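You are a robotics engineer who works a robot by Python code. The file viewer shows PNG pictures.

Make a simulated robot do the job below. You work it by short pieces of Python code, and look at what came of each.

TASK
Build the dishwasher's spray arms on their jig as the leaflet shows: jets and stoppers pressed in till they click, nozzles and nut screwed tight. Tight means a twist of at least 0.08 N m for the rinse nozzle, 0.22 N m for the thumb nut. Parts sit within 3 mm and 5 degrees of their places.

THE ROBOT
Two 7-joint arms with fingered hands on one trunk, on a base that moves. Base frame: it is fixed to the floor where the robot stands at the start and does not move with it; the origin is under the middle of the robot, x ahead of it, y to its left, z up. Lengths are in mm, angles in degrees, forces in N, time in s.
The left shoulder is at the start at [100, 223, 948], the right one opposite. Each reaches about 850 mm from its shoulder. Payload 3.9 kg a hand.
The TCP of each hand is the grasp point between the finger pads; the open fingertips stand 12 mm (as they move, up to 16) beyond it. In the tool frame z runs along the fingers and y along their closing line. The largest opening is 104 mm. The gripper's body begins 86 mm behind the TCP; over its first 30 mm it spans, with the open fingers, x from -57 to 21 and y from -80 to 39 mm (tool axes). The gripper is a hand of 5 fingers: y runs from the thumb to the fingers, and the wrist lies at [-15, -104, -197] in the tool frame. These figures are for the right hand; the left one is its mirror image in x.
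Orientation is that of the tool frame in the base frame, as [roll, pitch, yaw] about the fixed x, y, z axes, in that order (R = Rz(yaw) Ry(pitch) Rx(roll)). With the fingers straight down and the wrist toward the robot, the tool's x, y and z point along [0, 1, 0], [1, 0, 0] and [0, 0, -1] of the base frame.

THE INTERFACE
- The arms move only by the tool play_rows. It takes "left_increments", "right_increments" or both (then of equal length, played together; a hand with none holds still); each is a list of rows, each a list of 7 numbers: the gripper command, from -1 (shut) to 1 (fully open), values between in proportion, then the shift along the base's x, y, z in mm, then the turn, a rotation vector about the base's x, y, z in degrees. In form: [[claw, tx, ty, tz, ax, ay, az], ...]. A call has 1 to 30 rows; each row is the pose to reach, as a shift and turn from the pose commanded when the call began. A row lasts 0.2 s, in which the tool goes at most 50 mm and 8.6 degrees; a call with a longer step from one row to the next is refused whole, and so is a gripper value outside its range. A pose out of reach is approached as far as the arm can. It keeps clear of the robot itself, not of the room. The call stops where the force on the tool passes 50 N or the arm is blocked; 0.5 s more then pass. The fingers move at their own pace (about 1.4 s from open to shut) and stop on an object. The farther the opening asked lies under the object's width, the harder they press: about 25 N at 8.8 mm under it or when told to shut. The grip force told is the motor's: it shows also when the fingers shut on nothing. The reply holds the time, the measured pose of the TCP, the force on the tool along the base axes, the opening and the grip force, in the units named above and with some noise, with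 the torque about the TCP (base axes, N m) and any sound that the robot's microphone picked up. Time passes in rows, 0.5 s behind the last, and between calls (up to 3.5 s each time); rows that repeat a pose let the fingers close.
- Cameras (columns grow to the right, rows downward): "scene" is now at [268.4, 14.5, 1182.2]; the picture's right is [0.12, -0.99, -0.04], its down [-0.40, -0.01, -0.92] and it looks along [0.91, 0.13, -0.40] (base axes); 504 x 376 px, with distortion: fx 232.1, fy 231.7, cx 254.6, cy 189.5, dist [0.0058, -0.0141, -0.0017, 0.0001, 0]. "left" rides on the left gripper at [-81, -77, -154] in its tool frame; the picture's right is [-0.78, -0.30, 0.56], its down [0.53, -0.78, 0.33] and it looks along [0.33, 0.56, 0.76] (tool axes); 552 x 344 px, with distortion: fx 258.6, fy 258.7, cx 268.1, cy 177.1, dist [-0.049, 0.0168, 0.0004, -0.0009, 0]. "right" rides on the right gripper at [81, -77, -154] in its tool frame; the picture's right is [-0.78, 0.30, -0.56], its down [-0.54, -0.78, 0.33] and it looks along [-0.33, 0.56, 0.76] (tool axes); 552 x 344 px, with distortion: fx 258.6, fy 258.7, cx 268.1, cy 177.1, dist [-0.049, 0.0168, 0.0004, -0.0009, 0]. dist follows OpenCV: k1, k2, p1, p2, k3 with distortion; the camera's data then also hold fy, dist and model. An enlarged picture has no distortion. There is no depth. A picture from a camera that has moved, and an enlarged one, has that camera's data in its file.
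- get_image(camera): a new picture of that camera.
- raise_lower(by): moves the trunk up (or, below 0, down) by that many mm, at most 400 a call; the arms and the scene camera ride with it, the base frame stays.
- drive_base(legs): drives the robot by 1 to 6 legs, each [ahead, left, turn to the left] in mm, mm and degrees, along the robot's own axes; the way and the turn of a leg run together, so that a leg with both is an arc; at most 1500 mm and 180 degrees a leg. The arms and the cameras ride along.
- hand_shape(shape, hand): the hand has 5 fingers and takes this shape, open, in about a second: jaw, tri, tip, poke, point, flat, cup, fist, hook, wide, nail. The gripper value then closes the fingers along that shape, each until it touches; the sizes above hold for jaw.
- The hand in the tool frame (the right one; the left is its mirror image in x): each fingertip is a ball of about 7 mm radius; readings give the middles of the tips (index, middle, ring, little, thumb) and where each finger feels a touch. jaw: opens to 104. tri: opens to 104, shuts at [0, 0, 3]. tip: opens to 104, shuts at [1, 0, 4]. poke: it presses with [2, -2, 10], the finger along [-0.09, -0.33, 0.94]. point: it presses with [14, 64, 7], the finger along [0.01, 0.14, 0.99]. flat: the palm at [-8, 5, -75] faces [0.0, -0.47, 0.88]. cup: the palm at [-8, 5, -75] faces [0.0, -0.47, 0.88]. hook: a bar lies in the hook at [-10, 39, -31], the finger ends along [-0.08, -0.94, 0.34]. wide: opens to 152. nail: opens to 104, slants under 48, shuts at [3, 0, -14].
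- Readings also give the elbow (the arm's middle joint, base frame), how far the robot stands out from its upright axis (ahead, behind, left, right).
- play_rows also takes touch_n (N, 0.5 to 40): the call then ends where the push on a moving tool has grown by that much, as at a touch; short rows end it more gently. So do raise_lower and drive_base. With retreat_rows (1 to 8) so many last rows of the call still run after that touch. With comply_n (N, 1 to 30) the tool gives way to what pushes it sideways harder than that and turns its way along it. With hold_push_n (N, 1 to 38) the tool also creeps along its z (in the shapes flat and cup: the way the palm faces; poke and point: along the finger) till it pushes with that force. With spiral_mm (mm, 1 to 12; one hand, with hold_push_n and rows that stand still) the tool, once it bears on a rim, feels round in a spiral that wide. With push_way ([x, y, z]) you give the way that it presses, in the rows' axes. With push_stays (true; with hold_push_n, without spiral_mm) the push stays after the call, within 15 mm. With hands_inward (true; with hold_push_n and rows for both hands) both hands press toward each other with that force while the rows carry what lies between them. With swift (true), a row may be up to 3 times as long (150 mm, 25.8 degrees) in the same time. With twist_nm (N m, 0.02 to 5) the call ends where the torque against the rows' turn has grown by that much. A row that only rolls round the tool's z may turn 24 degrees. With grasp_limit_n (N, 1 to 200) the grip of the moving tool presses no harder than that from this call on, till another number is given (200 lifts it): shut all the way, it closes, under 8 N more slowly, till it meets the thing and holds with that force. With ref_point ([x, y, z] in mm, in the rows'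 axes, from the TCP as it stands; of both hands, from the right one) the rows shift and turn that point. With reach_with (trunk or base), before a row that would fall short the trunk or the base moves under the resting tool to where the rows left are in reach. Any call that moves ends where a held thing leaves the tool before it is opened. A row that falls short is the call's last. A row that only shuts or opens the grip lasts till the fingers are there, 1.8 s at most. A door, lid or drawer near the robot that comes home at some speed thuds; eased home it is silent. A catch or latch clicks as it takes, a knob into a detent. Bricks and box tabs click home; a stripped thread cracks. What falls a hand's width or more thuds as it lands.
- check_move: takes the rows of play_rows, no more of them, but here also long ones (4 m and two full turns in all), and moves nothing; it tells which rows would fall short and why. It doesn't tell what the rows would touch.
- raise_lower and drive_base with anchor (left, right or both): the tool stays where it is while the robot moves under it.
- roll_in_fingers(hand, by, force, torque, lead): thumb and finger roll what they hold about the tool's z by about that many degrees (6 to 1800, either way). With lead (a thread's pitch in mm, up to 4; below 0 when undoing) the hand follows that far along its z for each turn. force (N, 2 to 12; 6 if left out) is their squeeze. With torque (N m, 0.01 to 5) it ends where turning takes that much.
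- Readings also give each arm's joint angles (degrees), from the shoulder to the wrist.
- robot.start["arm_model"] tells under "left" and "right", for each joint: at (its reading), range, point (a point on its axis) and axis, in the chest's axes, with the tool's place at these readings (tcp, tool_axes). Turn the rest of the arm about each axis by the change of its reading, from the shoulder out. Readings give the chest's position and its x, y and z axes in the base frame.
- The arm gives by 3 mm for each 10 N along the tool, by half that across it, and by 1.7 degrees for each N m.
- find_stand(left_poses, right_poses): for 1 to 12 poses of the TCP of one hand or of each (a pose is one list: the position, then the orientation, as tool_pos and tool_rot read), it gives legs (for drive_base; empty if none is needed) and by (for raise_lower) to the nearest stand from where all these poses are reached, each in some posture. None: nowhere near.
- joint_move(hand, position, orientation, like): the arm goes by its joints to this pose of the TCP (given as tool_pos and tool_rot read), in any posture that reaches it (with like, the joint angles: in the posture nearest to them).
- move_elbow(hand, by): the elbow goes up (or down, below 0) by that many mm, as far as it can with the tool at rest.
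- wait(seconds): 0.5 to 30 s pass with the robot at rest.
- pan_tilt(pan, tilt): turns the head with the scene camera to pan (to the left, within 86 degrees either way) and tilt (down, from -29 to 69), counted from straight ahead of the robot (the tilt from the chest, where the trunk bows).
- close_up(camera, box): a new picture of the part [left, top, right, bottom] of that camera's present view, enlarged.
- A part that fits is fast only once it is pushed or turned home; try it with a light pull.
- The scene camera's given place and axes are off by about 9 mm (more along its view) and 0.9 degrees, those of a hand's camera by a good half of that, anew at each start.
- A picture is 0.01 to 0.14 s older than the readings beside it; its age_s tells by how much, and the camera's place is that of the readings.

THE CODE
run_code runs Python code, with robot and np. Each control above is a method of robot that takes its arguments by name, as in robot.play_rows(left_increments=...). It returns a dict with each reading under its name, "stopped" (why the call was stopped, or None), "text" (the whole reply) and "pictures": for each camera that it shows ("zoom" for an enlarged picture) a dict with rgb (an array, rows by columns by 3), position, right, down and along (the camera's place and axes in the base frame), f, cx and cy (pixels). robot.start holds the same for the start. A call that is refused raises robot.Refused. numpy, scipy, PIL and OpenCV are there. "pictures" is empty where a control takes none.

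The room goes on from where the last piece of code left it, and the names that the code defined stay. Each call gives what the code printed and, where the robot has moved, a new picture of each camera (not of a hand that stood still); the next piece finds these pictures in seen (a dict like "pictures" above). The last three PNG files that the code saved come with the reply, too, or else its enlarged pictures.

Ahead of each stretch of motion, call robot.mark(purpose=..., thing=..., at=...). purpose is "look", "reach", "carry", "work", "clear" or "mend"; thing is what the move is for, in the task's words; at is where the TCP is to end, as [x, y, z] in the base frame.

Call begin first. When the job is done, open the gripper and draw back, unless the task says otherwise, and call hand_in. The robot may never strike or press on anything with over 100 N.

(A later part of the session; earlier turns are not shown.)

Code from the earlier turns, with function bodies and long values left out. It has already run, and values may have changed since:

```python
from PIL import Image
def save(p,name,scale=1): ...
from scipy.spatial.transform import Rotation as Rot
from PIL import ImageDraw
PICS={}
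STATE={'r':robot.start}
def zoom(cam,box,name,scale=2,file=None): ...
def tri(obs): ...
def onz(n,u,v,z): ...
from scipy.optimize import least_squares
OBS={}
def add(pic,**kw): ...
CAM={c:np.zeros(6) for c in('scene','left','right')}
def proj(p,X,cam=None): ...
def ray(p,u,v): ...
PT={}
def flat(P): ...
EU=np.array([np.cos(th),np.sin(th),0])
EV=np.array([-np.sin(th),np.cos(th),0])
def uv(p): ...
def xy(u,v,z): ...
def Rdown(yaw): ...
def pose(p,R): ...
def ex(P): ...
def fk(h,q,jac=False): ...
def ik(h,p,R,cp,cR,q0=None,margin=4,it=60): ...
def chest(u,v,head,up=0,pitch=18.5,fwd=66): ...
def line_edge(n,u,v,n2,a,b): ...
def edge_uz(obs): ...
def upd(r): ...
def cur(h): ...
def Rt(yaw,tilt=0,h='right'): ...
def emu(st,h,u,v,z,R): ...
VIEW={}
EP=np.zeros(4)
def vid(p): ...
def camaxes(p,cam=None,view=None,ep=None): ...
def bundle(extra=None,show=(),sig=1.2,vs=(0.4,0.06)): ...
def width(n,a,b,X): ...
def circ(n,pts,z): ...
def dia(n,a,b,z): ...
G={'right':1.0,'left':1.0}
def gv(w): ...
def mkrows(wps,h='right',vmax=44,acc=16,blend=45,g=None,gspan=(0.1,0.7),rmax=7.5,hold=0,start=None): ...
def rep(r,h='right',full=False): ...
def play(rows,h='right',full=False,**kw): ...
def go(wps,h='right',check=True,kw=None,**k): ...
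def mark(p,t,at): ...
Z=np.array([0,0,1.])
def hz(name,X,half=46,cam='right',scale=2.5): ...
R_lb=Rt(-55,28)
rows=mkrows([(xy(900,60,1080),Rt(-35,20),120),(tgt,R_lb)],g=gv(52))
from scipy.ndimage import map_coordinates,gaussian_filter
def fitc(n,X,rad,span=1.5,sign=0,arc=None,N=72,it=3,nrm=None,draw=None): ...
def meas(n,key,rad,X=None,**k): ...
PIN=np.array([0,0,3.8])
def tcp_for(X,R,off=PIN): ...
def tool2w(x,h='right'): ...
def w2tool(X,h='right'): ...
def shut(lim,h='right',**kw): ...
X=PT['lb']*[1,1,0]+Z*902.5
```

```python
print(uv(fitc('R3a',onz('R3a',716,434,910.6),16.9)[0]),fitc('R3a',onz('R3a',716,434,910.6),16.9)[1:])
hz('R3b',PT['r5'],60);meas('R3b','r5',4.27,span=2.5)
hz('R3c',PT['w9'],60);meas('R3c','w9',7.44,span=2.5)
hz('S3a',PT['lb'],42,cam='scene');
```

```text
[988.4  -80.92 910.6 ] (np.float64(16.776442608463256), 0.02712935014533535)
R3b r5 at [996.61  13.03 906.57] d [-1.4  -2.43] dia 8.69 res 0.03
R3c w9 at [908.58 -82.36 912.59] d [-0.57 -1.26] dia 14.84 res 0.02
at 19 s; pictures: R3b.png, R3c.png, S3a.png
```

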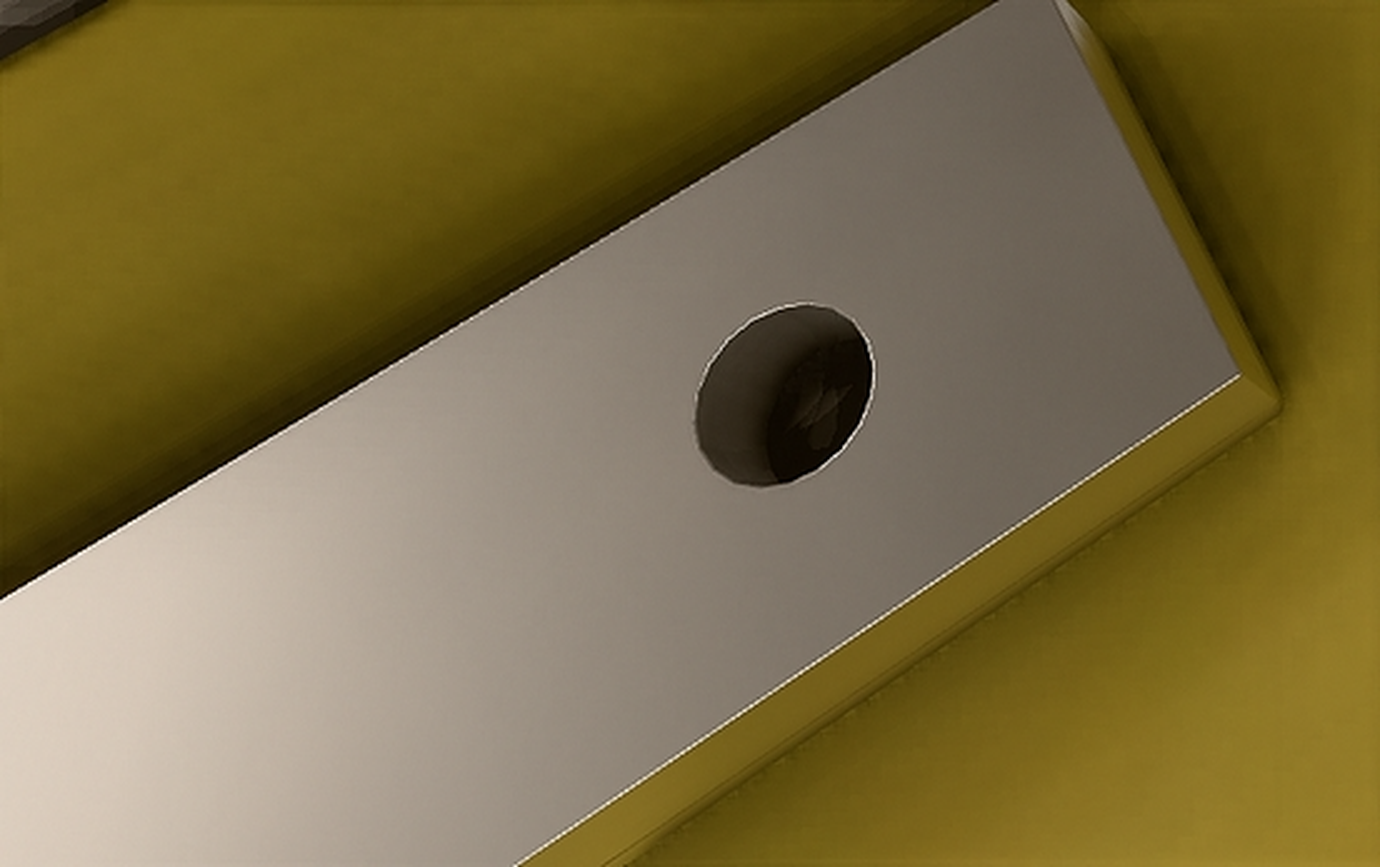

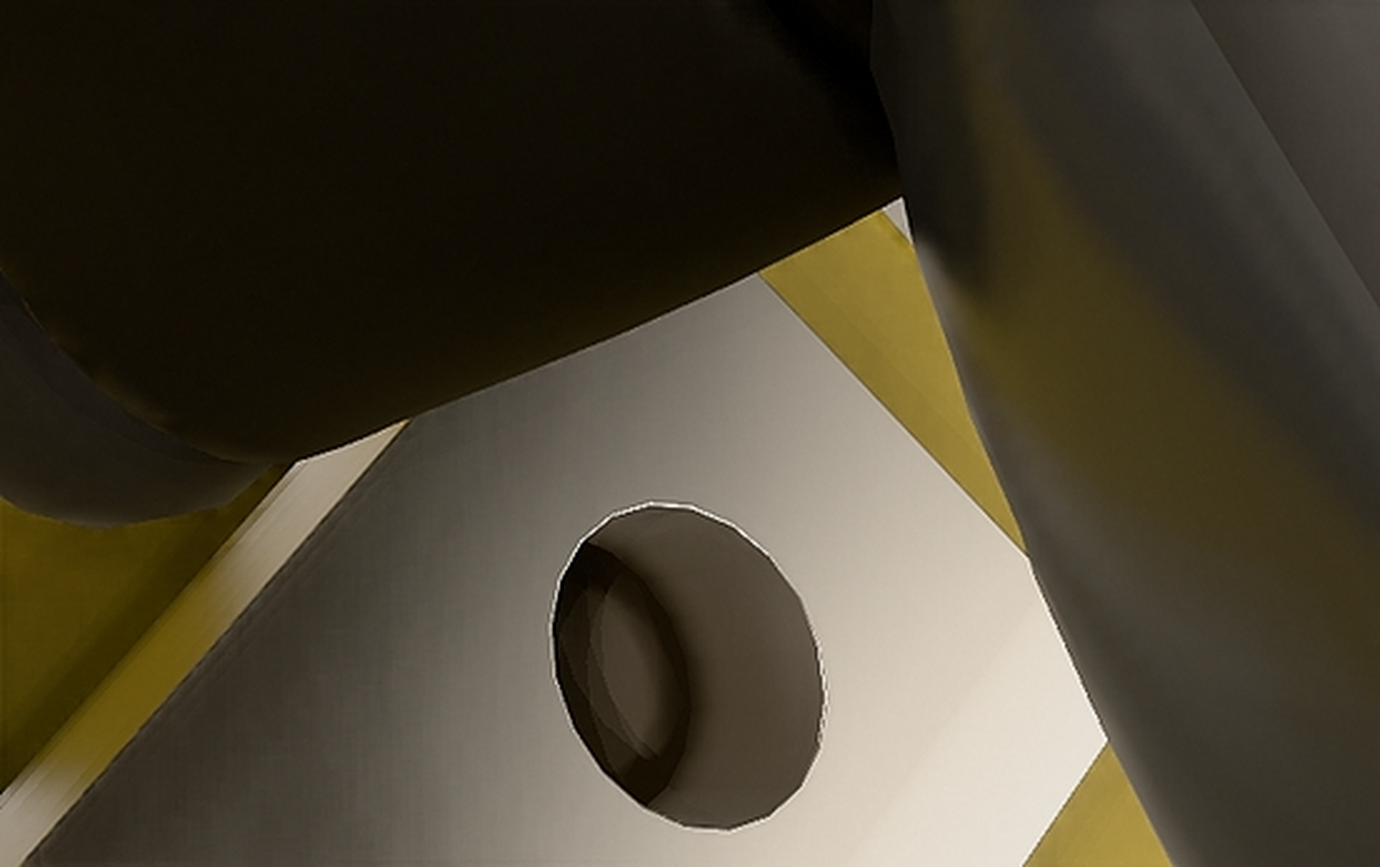

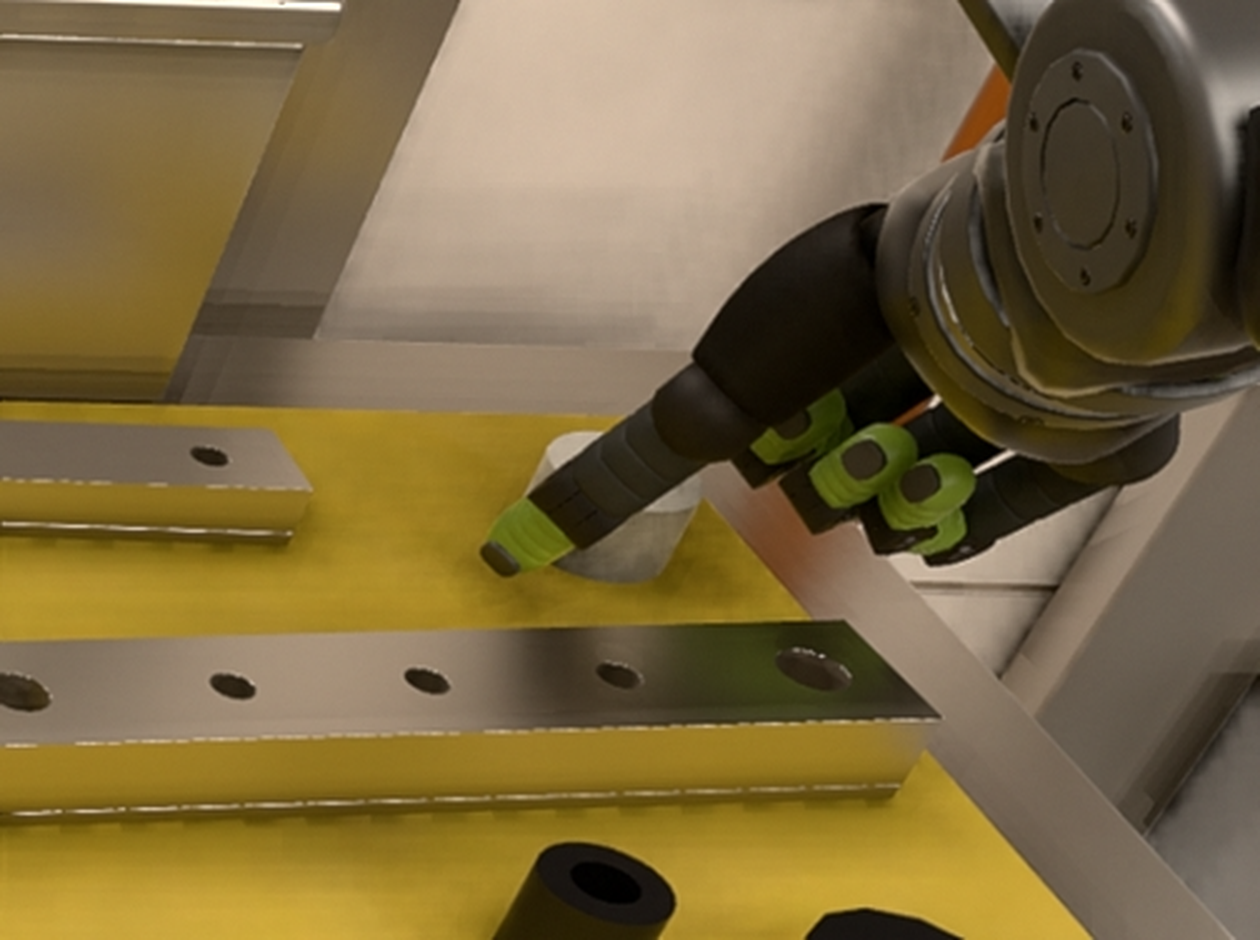

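```python
def overlay(n,circles=(),balls=(),pts=(),file=None):
    p=PICS[n];s=p['scale'];im=Image.fromarray(np.asarray(p['rgb']).astype(np.uint8));im=im.resize((int(im.width*s),int(im.height*s)),Image.LANCZOS);d=ImageDraw.Draw(im)
    a=np.linspace(0,2*np.pi,60)
    for c in circles:
        X,rad=c[:2];col=c[2] if len(c)>2 else 'red'
        q=proj(p,np.asarray(X)+rad*(np.cos(a)[:,None]*EU+np.sin(a)[:,None]*EV));d.line([tuple(x) for x in q],fill=col,width=1)
    o,R=camaxes(p)
    for X,rad in balls:
        w=(X-o)/np.linalg.norm(X-o);e1=np.cross(w,R[:,1]);e1/=np.linalg.norm(e1);e2=np.cross(w,e1)
        q=proj(p,X+rad*(np.cos(a)[:,None]*e1+np.sin(a)[:,None]*e2));d.line([tuple(x) for x in q],fill='magenta',width=1)
    for X in pts:
        u,v=proj(p,X);d.line([(u-7,v),(u+7,v)],fill='cyan');d.line([(u,v-7),(u,v+7)],fill='cyan')
    im.save(file or n+'.png')
def tips(h='right'):t=STATE['r'][h+'_fingertips'];return [(tool2w(t[0],h),7),(tool2w(t[4],h),7)]
zoom('right',[215,175,325,305],'R3d',2.5)
overlay('R3d',balls=tips(),circles=[(xy(988.4,-80.9,910.6),17),(xy(988.4,-80.9,890.6),17),(xy(988.4,-80.9,902.5),17,'blue')],pts=[tool2w(PIN),xy(988.4,-80.9,902.5)])
overlay('S3a',balls=tips())
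print(w2tool(xy(988.4,-80.9,902.5)))
```

```text
[-2.41  1.28  3.02]
at 19 s; pictures: R3d.png, S3a.png
```

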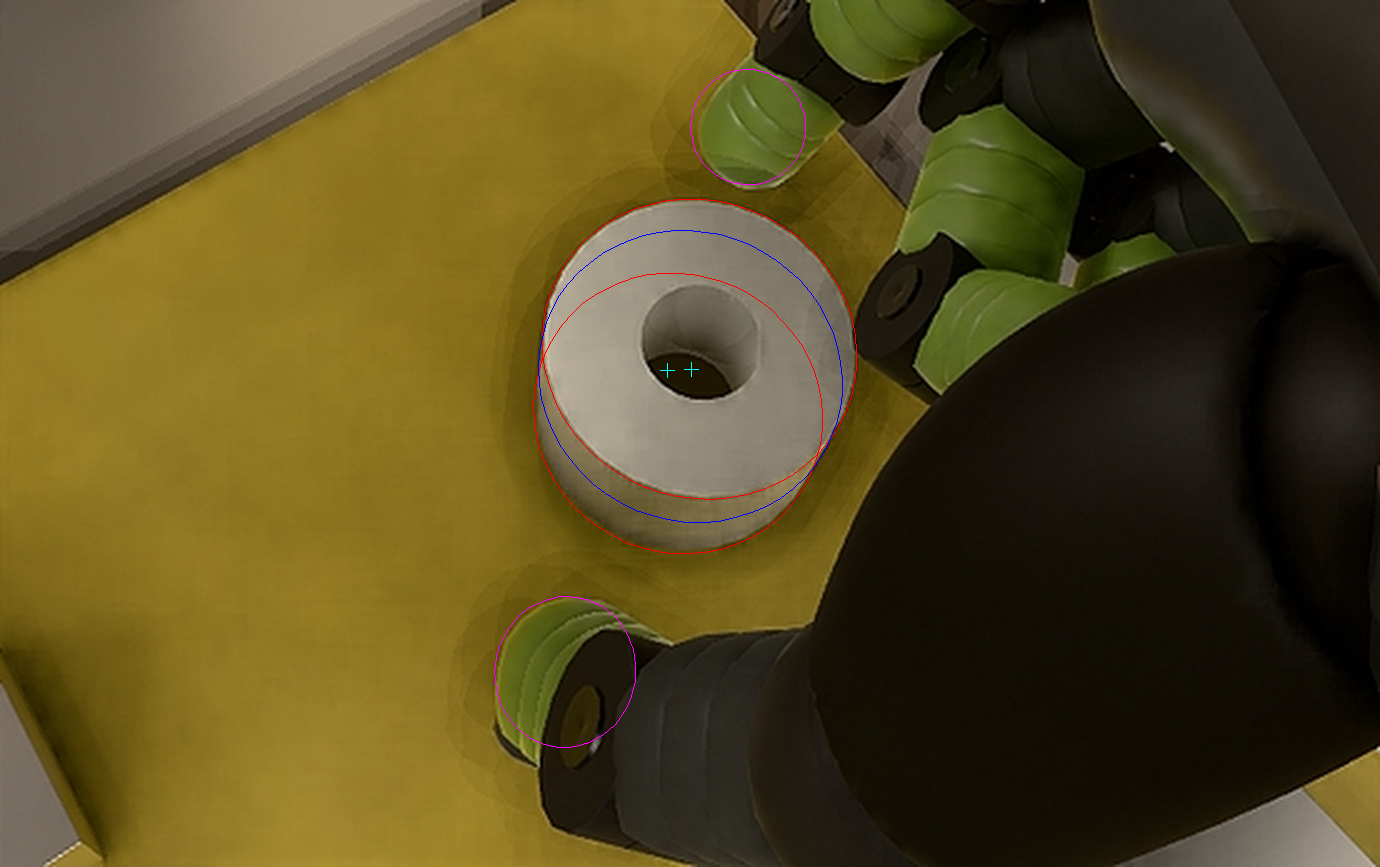

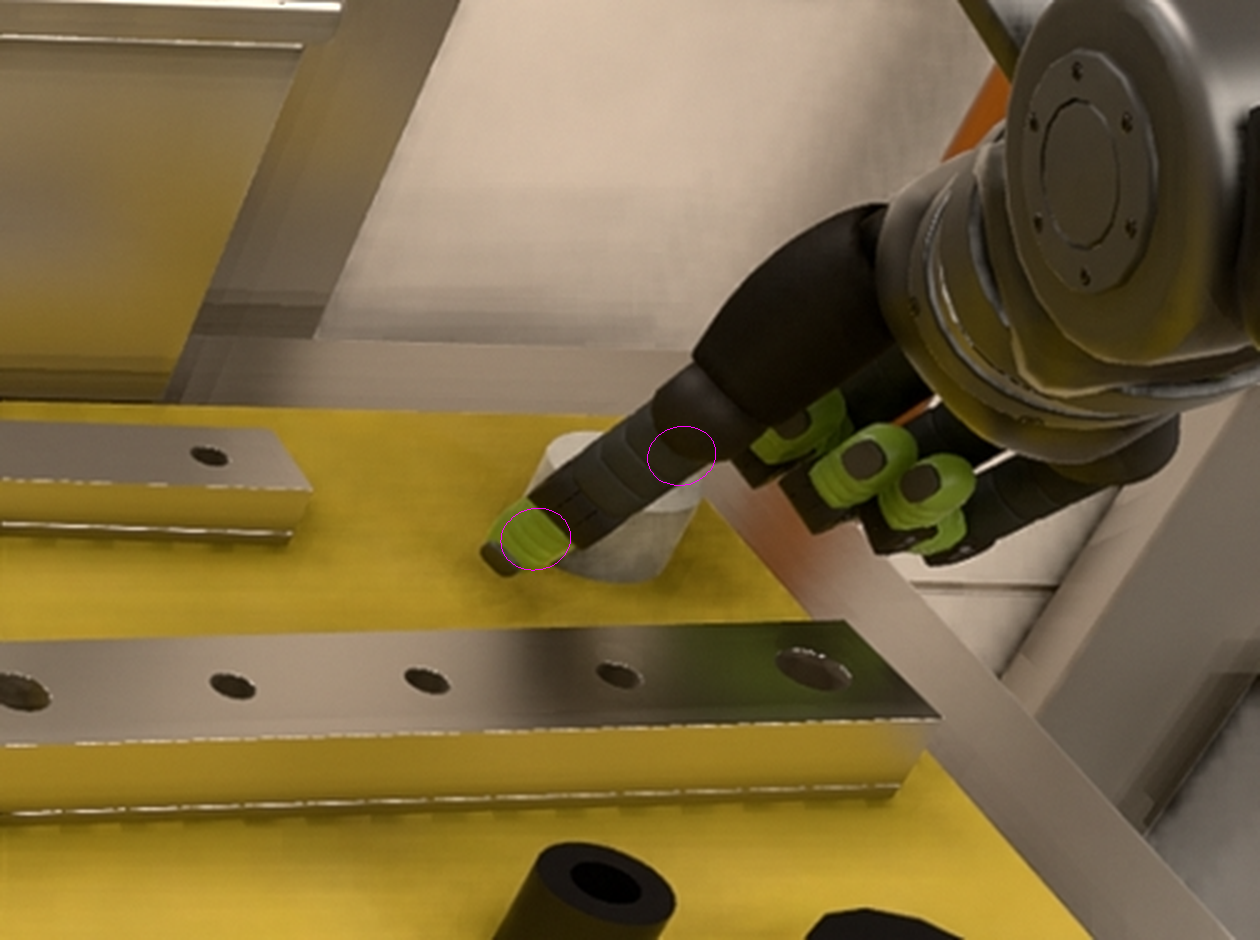

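```python
d=(xy(988.8,-81.5,0)-tool2w(PIN))*[1,1,0];print(uv(d))
r=play([[G['right'],*map(float,d),0,0,0]]*2+[[-1,*map(float,d),0,0,0]],full=True,grasp_limit_n=14)
print(r['text'])
zoom('right',[215,175,325,305],'R4a',2.5)
X,rad,e=fitc('R4a',tool2w(PIN)*[1,1,0]+Z*909,16.9,span=3);print(uv(X),rad,e,w2tool(X))
overlay('R4a',balls=tips(),circles=[(X,rad)],pts=[tool2w(PIN)])
```

```text
[-0.9  -3.08 -0.  ]
t=21.0 uvz [988.09 -83.16 907.5 ] rot [179.9, -28.0, 23.5] F [-0.8, -0.6, -1.1] T [-0.03, -0.01, 0.02] gap 27.7 gf 13.4 stop: None {'left_mean force': [-0.01, -0.21, -0.16], 'right_mean force': [-0.11, -0.1, 0.13], 'right_touch': [[1.2, 15.2, 3.8], None, None, None, [-0.5, -15.3, 3.1]], "right joints allow a turn about the tool's z of": [30.0, -20.0]}
  tips [0.5, 19.8, 5.2] [0.3, -19.2, 3.6] q [106.9, 80.9, -118.1, 45.0, 86.1, -36.8, 65.3] elbow [ 550.27    9.69 1123.7 ] chest [277.2, 383.8, 1121.5]
time: 21.0
left_tool_pos: [587.3, 736.6, 1180.9]
left_tool_rot: [-179.8, 0.0, 106.9]
left_wrist_force: [0.6, 0.3, 0.6]
left_mean force: [-0.01, -0.21, -0.16]
left_ft_torque: [0.01, 0.01, -0.03]
left_finger_gap: 103.7
left_gripper_force: 0.1
left_shape: jaw
left_fingertips: [[-5.9, 57.8, 3.4], [11.3, 58.9, 3.7], [27.1, 59.9, -1.0], [43.3, 57.0, -19.1], [0.2, -59.3, 2.6]]
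left_joint angles: [143.2, 60.9, -93.6, 116.3, 97.8, -93.1, 55.5]
left_elbow: [283.0, 907.9, 1251.1]
right_tool_pos: [950.7, -281.8, 907.5]
right_tool_rot: [179.9, -28.0, 23.5]
right_wrist_force: [-0.8, -0.6, -1.1]
right_mean force: [-0.11, -0.1, 0.13]
right_ft_torque: [-0.03, -0.01, 0.02]
right_finger_gap: 27.7
right_gripper_force: 13.4
right_shape: tip
right_fingertips: [[0.5, 19.8, 5.2], [-7.3, -2.9, -53.1], [-24.7, -6.5, -61.0], [-36.0, -8.1, -67.4], [0.3, -19.2, 3.6]]
right_touch: [[1.2, 15.2, 3.8], -, -, -, [-0.5, -15.3, 3.1]]
right_joint angles: [106.9, 80.9, -118.1, 45.0, 86.1, -36.8, 65.3]
right_elbow: [540.8, -102.1, 1123.7]
right joints allow a turn about the tool's z of: [30.0, -20.0]
trunk travel left (down, up): [-238.0, 153.0]
robot x, y, heading: [280.5, 389.6, 17.0]
stands out: [472.0, 400.0, 565.0, 883.0]
chest position: [277.2, 383.8, 1121.5]
chest axes: [[0.9532, 0.29, -0.0859], [-0.2909, 0.9567, 0.0015], [0.0826, 0.0236, 0.9963]]
head pan, tilt: [-29.9, 38.0]
[990.67 -81.07 909.  ] 17.157660555192287 0.05153046691339924 [ 3.62 -0.22  0.23]
at 21 s; pictures: scene, right, R4a.png
```

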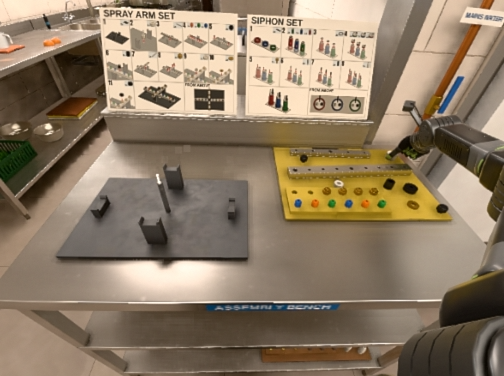

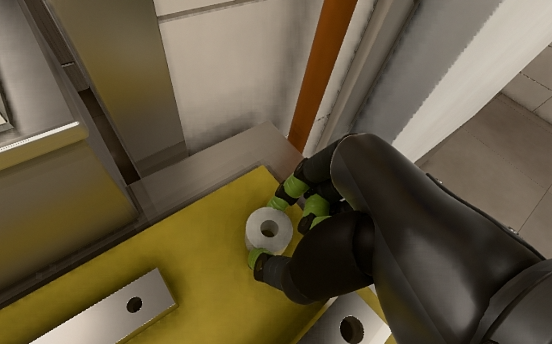

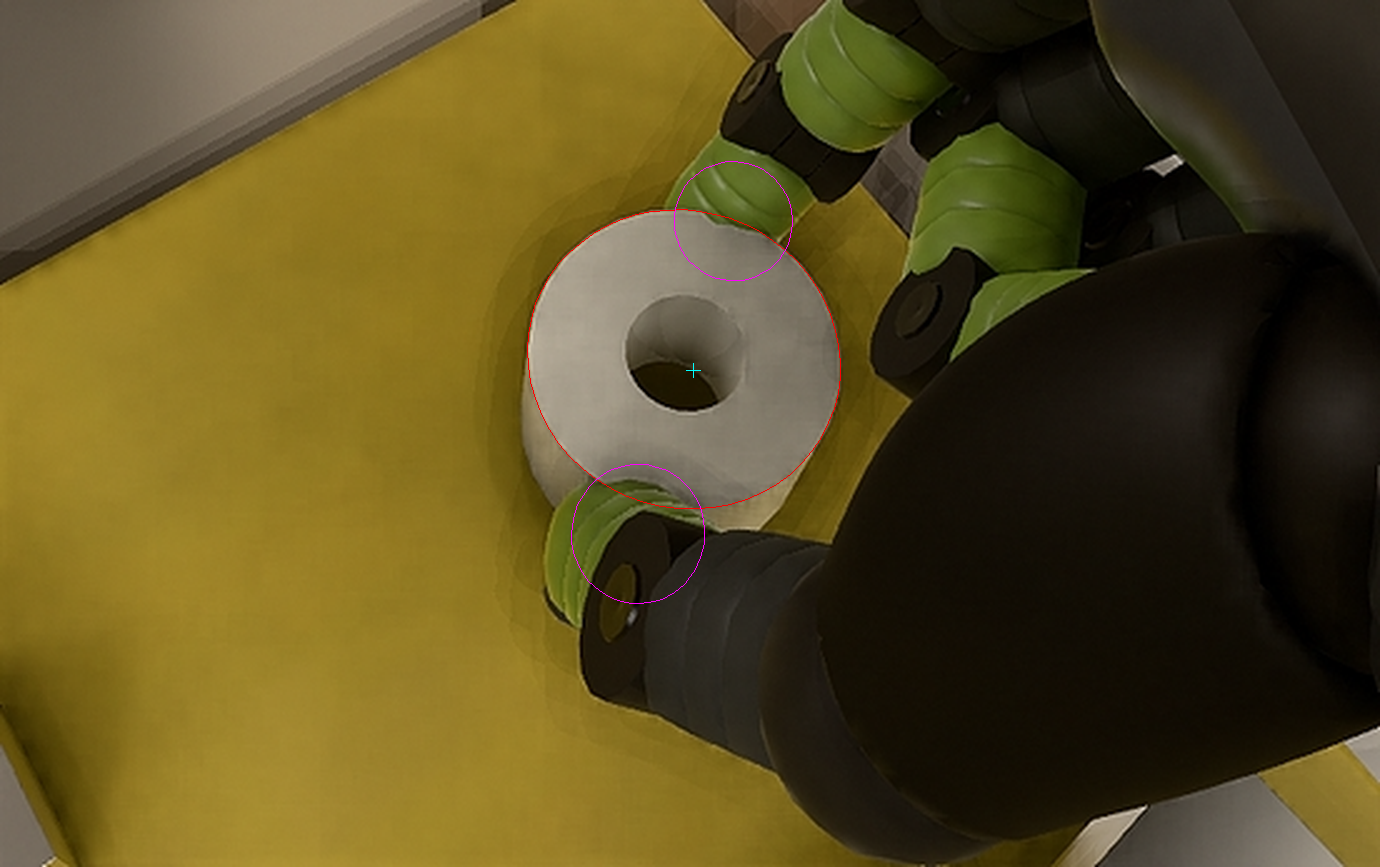

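```python
def camtool(p,s=None):
    s=s or p['state'];R=Rot.from_euler('xyz',s['right_tool_rot'],degrees=True);M=np.array([p['right'],p['down'],p['along']]).T
    return R.inv().apply(p['position']-np.array(s['right_tool_pos'])),(R.inv()*Rot.from_matrix(M)).as_rotvec(degrees=True)
for n in ['R0a','R1a','R2a','R2c','R3a','R3b','R3d','R4a']:print(n,PICS[n]['position'],*camtool(PICS[n]),PICS[n]['f'],PICS[n]['cx'],PICS[n]['cy'])
print(seen['right']['position'],camtool(seen['right'],STATE['r']))
print({k:(v['position']) for k,v in r['pictures'].items()})
g=robot.get_image(camera='right');print(g['text'],g['taken'],g['pictures']['right']['position'])
zoom('right',[215,175,325,305],'R4b',2.5);print(PICS['R4b']['position'])
```

```text
R0a [ 356.8   26.1 1403.6] [  81.    -77.17 -154.67] [-38.72  38.41 143.55] 868.4 500.9 488.0
R1a [ 614.1  516.2 1403.4] [  82.21  -76.96 -152.68] [-38.62  38.59 143.65] 654.8 431.8 133.6
R2a [ 920.3 -205.7 1127.9] [  82.32  -78.   -153.77] [-38.54  38.46 143.85] 1007.2 279.8 -108.7
R2c [ 920.3 -205.7 1127.9] [  82.32  -78.   -153.77] [-38.54  38.46 143.85] 869.3 95.8 -246.3
R3a [ 919.4 -208.3 1079.7] [  79.82  -76.94 -153.94] [-38.64  38.68 143.68] 1010.3 271.5 -21.4
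R3b [ 919.4 -208.3 1079.7] [  79.82  -76.94 -153.94] [-38.64  38.68 143.68] 1132.1 892.6 -401.0
R3d [ 919.4 -208.3 1079.7] [  79.82  -76.94 -153.94] [-38.64  38.68 143.68] 680.9 270.6 5.4
R4a [ 920.9 -209.7 1081.8] [  83.08  -77.74 -153.37] [-38.79  38.46 143.77] 680.9 270.6 5.4
[ 920.9 -209.7 1081.8] (array([  83.08,  -77.74, -153.37]), array([-38.79,  38.46, 143.77]))
{}
taken  [ 920.9 -209.7 1081.8]
[ 920.9 -209.7 1081.8]
at 21 s; pictures: R4b.png
```

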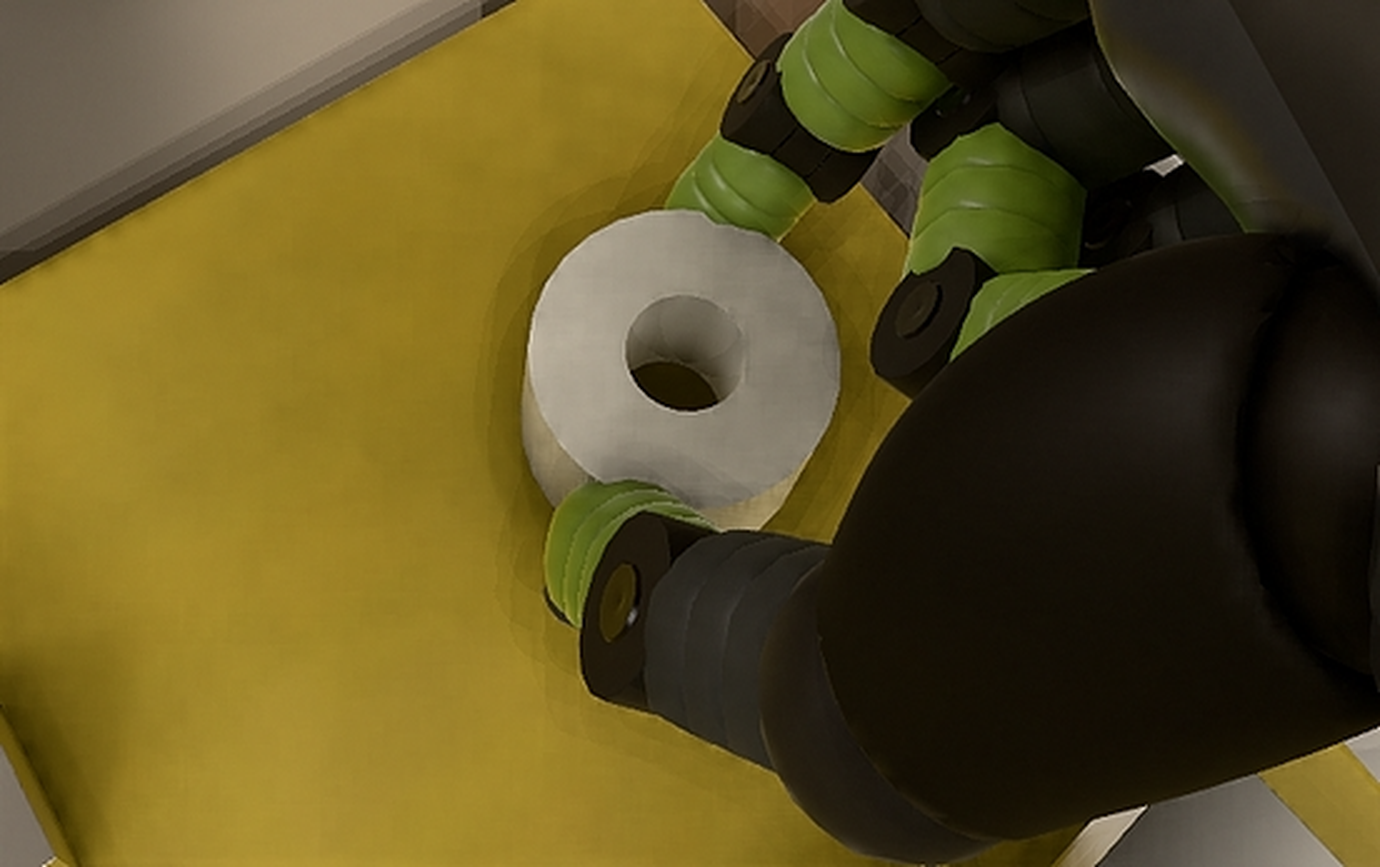

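```python
def toolcam(p):
    h=p['cam'];s=p['state'];R=Rot.from_euler('xyz',s[h+'_tool_rot'],degrees=True);M=np.array([p['right'],p['down'],p['along']]).T
    return R.inv().apply(p['position']-np.array(s[h+'_tool_pos'])),R.inv()*Rot.from_matrix(M)
MOUNT={}
for h,ns in (('right',['R0a','R1a','R2a','R3a','R4a']),('left',['L0t','L1a'])):
    MOUNT[h]=(np.array([81. if h=='right' else -81.,-77,-154]),Rot.concatenate([toolcam(PICS[n])[1] for n in ns]).mean())
def fixpose(p):
    h=p['cam']
    if h=='scene' or p.get('fixed'):return p
    s=p['state'];R=Rot.from_euler('xyz',s[h+'_tool_rot'],degrees=True);p['given']=(p['position'],p['right'],p['down'],p['along'])
    p['position']=np.array(s[h+'_tool_pos'])+R.apply(MOUNT[h][0]);M=(R*MOUNT[h][1]).as_matrix();p['right'],p['down'],p['along']=M.T;p['fixed']=True;p.pop('_R',None);return p
for p in PICS.values():fixpose(p)
def zoom(cam,box,name,scale=2,file=None):
    r=robot.close_up(camera=cam,box=box)
    p=dict(r['pictures']['zoom']); p['cam']=cam; p['scale']=scale; p['state']={k:v for k,v in STATE['r'].items() if k not in('pictures','arm_model')}
    PICS[name]=fixpose(p)
    if file!='':save(p,file or name+'.png',scale)
    return p
VIEW.clear()
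X,rad,e=fitc('R3a',onz('R3a',716,434,910.6),16.9);OBS['lb'].append(('R3a',*proj('R3a',X)))
zoom('right',[95,270,185,335],'R4c',2.5,'');meas('R4c','r5',4.3,span=3)
zoom('right',[300,285,400,344],'R4d',2.5,'');meas('R4d','w9',7.44,span=3)
import inspect
def bundle(extra=None,show=(),sig=1.2):
    names=[k for k,v in OBS.items() if len({vid(PICS[o[0]]) for o in v})>1]
    pn=sorted({o[0] for k in names for o in OBS[k]});views=sorted({vid(PICS[n]) for n in pn});nv=len(views)
    per={n:[(i,u,v) for i,k in enumerate(names) for m,u,v in OBS[k] if m==n] for n in pn}
    per={n:(np.array([a[0] for a in l]),np.array([a[1:] for a in l],float)) for n,l in per.items()}
    x0=np.concatenate([CAM['scene'],CAM['left'],CAM['right'],EP]+[VIEW.get(w,np.zeros(6)) for w in views]+[tri(OBS[k])[0] for k in names]);o0=22+6*nv
    pri=np.r_[4,4,7,[.55]*3,2.5,2.5,4,[.3]*3,2.5,2.5,4,[.4]*3,5,5,1,.5,np.concatenate([[1.1]*3+[.1]*3 if w[0]=='scene' else [.4]*3+[.07]*3 for w in views])]
    def f(x):
        cam={'scene':x[:6],'left':x[6:12],'right':x[12:18]};X=x[o0:].reshape(-1,3);vw={w:x[22+6*i:28+6*i] for i,w in enumerate(views)}
        res=[x[:o0]/pri]
        for n,(idx,t) in per.items():
            p=PICS[n];o,R=camaxes(p,cam,vw,x[18:22]);q=(X[idx]-o)@R;s=p['scale']
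            res.append((((p['f']*q[:,:2]/q[:,2:]+[p['cx'],p['cy']]+0.5)*s-0.5-t)/sig).ravel())
        if extra: res.append(extra(dict(zip(names,X))))
        for n,Xt,u,v,sg in TOOLOBS:
            p=PICS[n];s_=p['state'];W=np.array(s_['right_tool_pos'])+Rot.from_euler('xyz',s_['right_tool_rot'],degrees=True).apply(Xt)
            o,R=camaxes(p,cam,{},x[18:22]);q=(W-o)@R;res.append((((p['f']*q[:2]/q[2]+[p['cx'],p['cy']]+0.5)*p['scale']-0.5)-[u,v])/sg)
        return np.concatenate(res)
    s=least_squares(f,x0,x_scale='jac')
    x=s.x;CAM['scene'],CAM['left'],CAM['right']=x[:6],x[6:12],x[12:18];EP[:]=x[18:22]
    for i,w in enumerate(views):VIEW[w]=x[22+6*i:28+6*i]
    for k,X in zip(names,x[o0:].reshape(-1,3)):
        PT[k]=X;e=[np.linalg.norm(proj(n,X)-[u,v]) for n,u,v in OBS[k]]
        if k in show or show=='all':print(k,uv(X),np.round(e,1))
        elif max(e)>4.5:print('!!',k,[(o[0],round(a,1)) for o,a in zip(OBS[k],e)])
    print('sd right',np.sqrt(np.diag(np.linalg.inv(s.jac.T@s.jac)))[12:18])
    print(CAM,EP,round(s.cost,1));return s
TOOLOBS=[]
_=bundle(ex,show=('lb','r5','w9','tip','j1','w5','pl1','pl3'))
for w,v in VIEW.items():print(w[0],v)
def tipsof(n):
    s=PICS[n]['state'];R=Rot.from_euler('xyz',s['right_tool_rot'],degrees=True);t=s['right_fingertips'];return [(s['right_tool_pos']+R.apply(t[i]),7) for i in(0,4)]
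sv=dict(VIEW);VIEW.clear();overlay('R3d',balls=tipsof('R3d'));print([proj('R3d',b[0]) for b in tipsof('R3d')]);VIEW.update(sv)
```

```text
R4c r5 at [997.41  12.81 906.57] d [-0.6  -2.65] dia 8.77 res 0.03
R4d w9 at [908.75 -83.53 912.59] d [-0.4  -2.44] dia 15.0 res 0.03
j1 [741.43 293.04 919.92] [0.2 0.3 0.5 1.3 0.3 0.9]
w5 [894.3   98.56 912.5 ] [0.7 0.9 0.4 1.  0.7]
r5 [996.79  14.7  906.46] [0.5 0.2 0.6 0.8 0.3 0.1]
lb [988.74 -80.3  910.33] [0.7 0.4 0.7 0.3 0.2]
w9 [908.05 -81.95 912.45] [0.3 0.4 0.3 0.5 0.3]
tip [ 724.14  622.63 1009.01] [1.7 0.4 0.6 1.7 1.5 1.6]
pl1 [594.28 424.94 892.15] [4.4 1.  1.3 1.5 0.9]
pl3 [596.41 822.23 891.46] [1.4 0.9]
sd right [1.29 1.05 1.89 0.1  0.1  0.11]
{'scene': array([ 8.14, -1.53, -4.2 ,  0.39,  0.6 ,  0.15]), 'left': array([ 1.96, -1.26,  4.33, -0.07,  0.28,  0.04]), 'right': array([ 0.31, -4.04,  0.06, -0.26, -0.92, -0.06])} [ 1.41 -0.13  0.33 -0.06] 76.2
left [ 0.   -0.06  0.27 -0.04 -0.02  0.01]
left [ 0.05  0.03 -0.23  0.04  0.04 -0.01]
right [ 0.15  0.17 -0.17 -0.02  0.03 -0.03]
right [-0.16 -0.3   0.21  0.01 -0.06  0.03]
right [-0.38  0.39  0.08 -0.03 -0.03  0.03]
right [-0.16  0.13  0.08 -0.01 -0.01  0.01]
right [ 0.56 -0.5  -0.21  0.03  0.04 -0.04]
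scene [-0.77 -0.6  -0.21 -0.03  0.01  0.03]
scene [ 1.39  0.48  0.1   0.04  0.01 -0.03]
[array([760.33, 122.52]), array([580.73, 659.95])]
at 21 s; pictures: R3d.png
```

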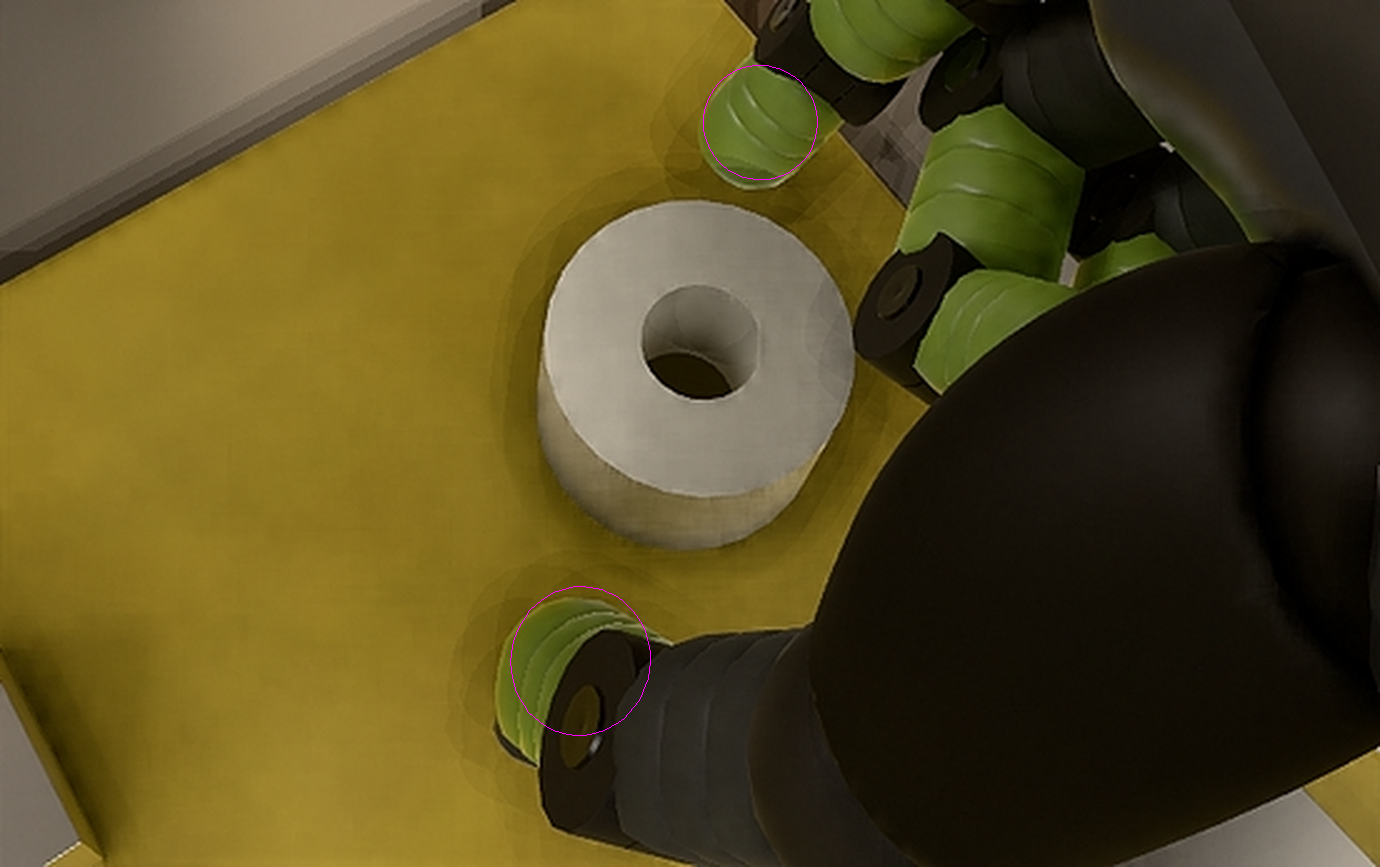

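```python
TOOLOBS=[('R3d',np.array([0.0,33.3,4.4]),756,131,4),('R3d',np.array([0.2,-33.6,3.3]),570,671,5)]
_=bundle(ex,show=('lb','tip'))
X,rad,e=fitc('R4a',PT['lb'],16.9,span=2.5);print(uv(X),rad,e)
vv=VIEW.pop(vid(PICS['R4a']));Xh,rad,e=fitc('R4a',X,16.9,span=2);VIEW[vid(PICS['R4a'])]=vv
print('held top in tool',w2tool(Xh),'pinch-axis offset',uv(Xh-tool2w(PIN)),rad)
p,R=cur('right');R_sp=Rt(10,28);off=w2tool(Xh)
pre=tcp_for(PT['tip']-EV*35+Z*32,R_sp,off)
mark('carry','lower bush',tcp_for(PT['tip']*[1,1,0]+Z*913,R_sp,off))
r=go([(p+Z*70,R,45),(xy(800,380,1055),Rt(-10,28),150),(pre,R_sp)],hold=1)
hz('R5a',(PT['tip']+tool2w(off))/2,75);
```

```text
lb [989.12 -81.45 910.37] [0.8 0.4 0.7 0.3 0.2]
tip [ 725.38  622.56 1008.99] [1.7 0.4 0.5 1.6 1.5 1.5]
sd right [0.45 0.49 1.37 0.08 0.09 0.09]
{'scene': array([ 7.99, -2.09, -3.71,  0.39,  0.68,  0.19]), 'left': array([ 1.4 , -2.26,  4.82, -0.03,  0.32,  0.1 ]), 'right': array([ 0.97, -5.05,  0.5 , -0.31, -0.89, -0.01])} [ 0.4  -0.06  0.41 -0.07] 77.3
[989.1  -81.75 910.37] 17.032702716066773 0.04627936499867096
held top in tool [ 2.49  0.11 -1.93] pinch-axis offset [-0.34 -0.36  6.22] 17.07611952176093
t=26.3 uvz [ 724.93  587.   1038.5 ] rot [-179.7, -28.0, 87.7] F [-0.4, 0.1, -0.3] T [-0.03, -0.04, 0.01] gap 27.5 gf 13.9 stop: None {'right_touch': [[-0.3, 15.9, 2.3], None, None, None, [0.4, -15.5, 3.1]], "right joints allow a turn about the tool's z of": [130.0, -50.0]}
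  tips [-0.4, 19.9, 4.3] [0.3, -19.2, 3.6] q [119.2, 47.2, -104.3, 113.6, 67.7, -61.4, 103.7] elbow [ 633.26  160.76 1214.3 ] chest [275.4, 385.6, 1123.7]
at 26 s; pictures: scene, right, R5a.png
```

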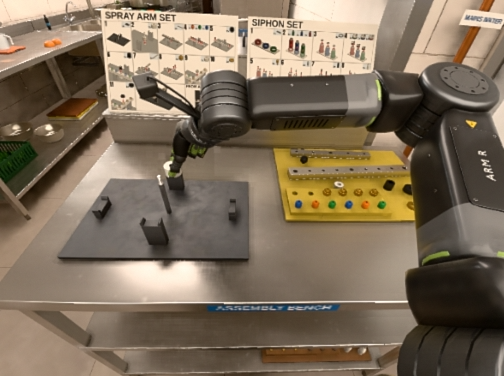

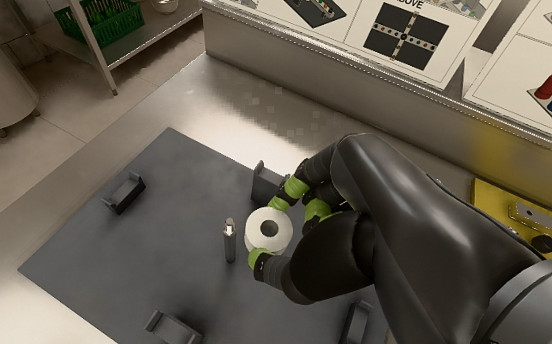

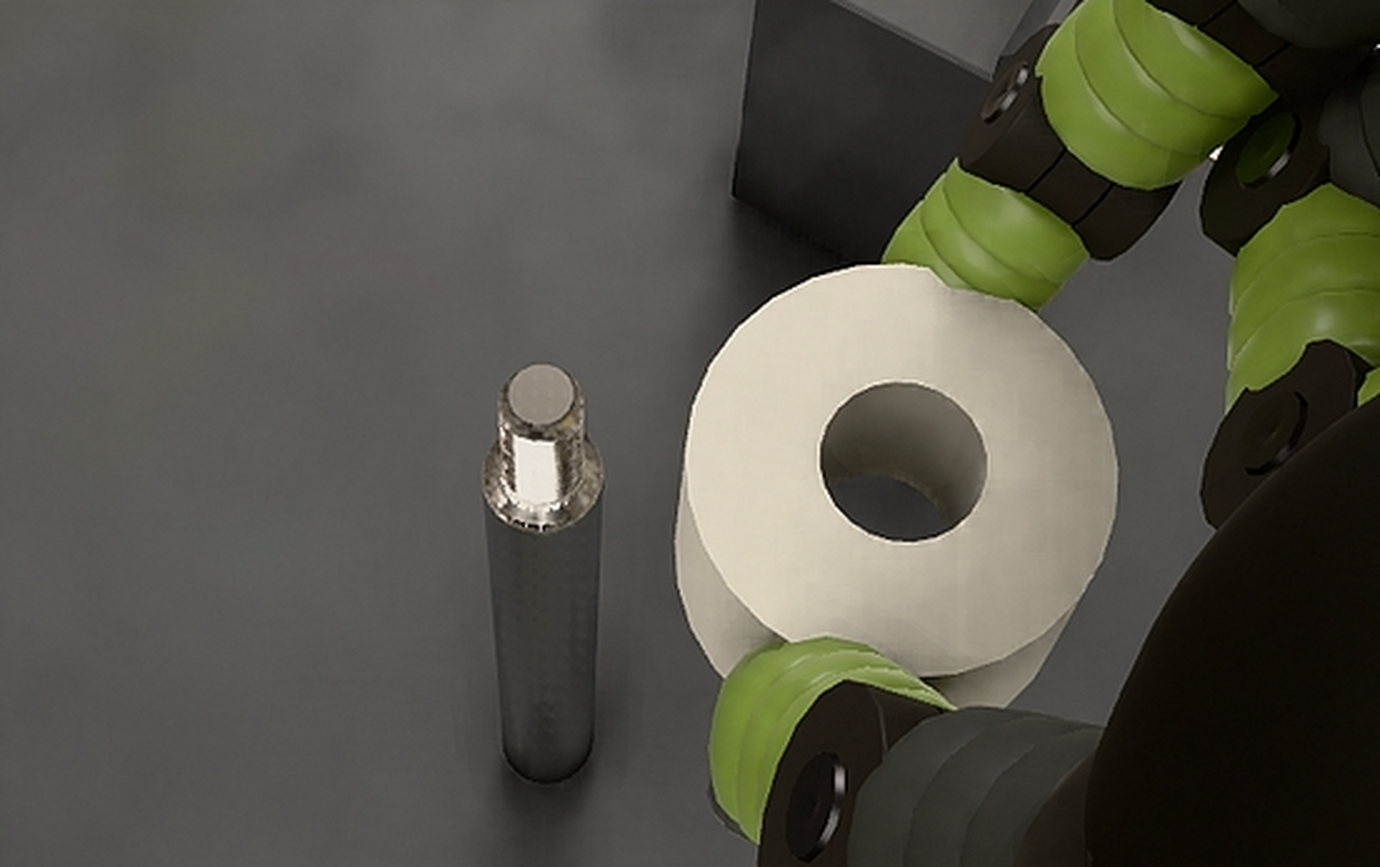

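```python
meas('R5a','tip',3.0,X=onz('R5a',541,394,1009),span=0.7)
add('R5a',t1b=(732,195))
Xb,rb,e=fitc('R5a',onz('R5a',548,738,891),6,span=1.2,arc=(130,250));print('base',uv(Xb),rb,e)
Xs,rs,e=fitc('R5a',onz('R5a',543,478,992),5.9,span=0.8,arc=(90,290));print('shoulder',uv(Xs),rs,e)
Xh,rad,e=fitc('R5a',tool2w(off),17,span=2);print('top',uv(Xh),rad,w2tool(Xh))
Xl,rl,e=fitc('R5a',Xh-Z*20,6.5,span=1.5,arc=(-50,50));print('hole bottom',uv(Xl),rl,e)
overlay('R5a',circles=[(Xh,17),(Xh-Z*20,17),(Xh-Z*20,6.5),(Xb,rb),(Xs,rs)],balls=tips())
zoom('right',[90,150,180,235],'R5b',2.5);zoom('scene',[135,150,220,230],'S5a',2.5);
```

```text
R5a tip at [ 726.9   623.21 1009.  ] d [-0.03  0.04] dia 5.94 res 0.03
base [727.09 623.77 891.  ] 6.264837929649933 0.042685240331419856
shoulder [725.72 622.47 992.  ] 5.806009486550583 0.11522875416354683
top [ 724.86  588.37 1041.37] 17.036524216526075 [ 2.55  0.15 -1.9 ]
hole bottom [ 724.1   588.46 1021.37] 7.16004254378993 0.07789934268919296
at 26 s; pictures: R5a.png, R5b.png, S5a.png
```

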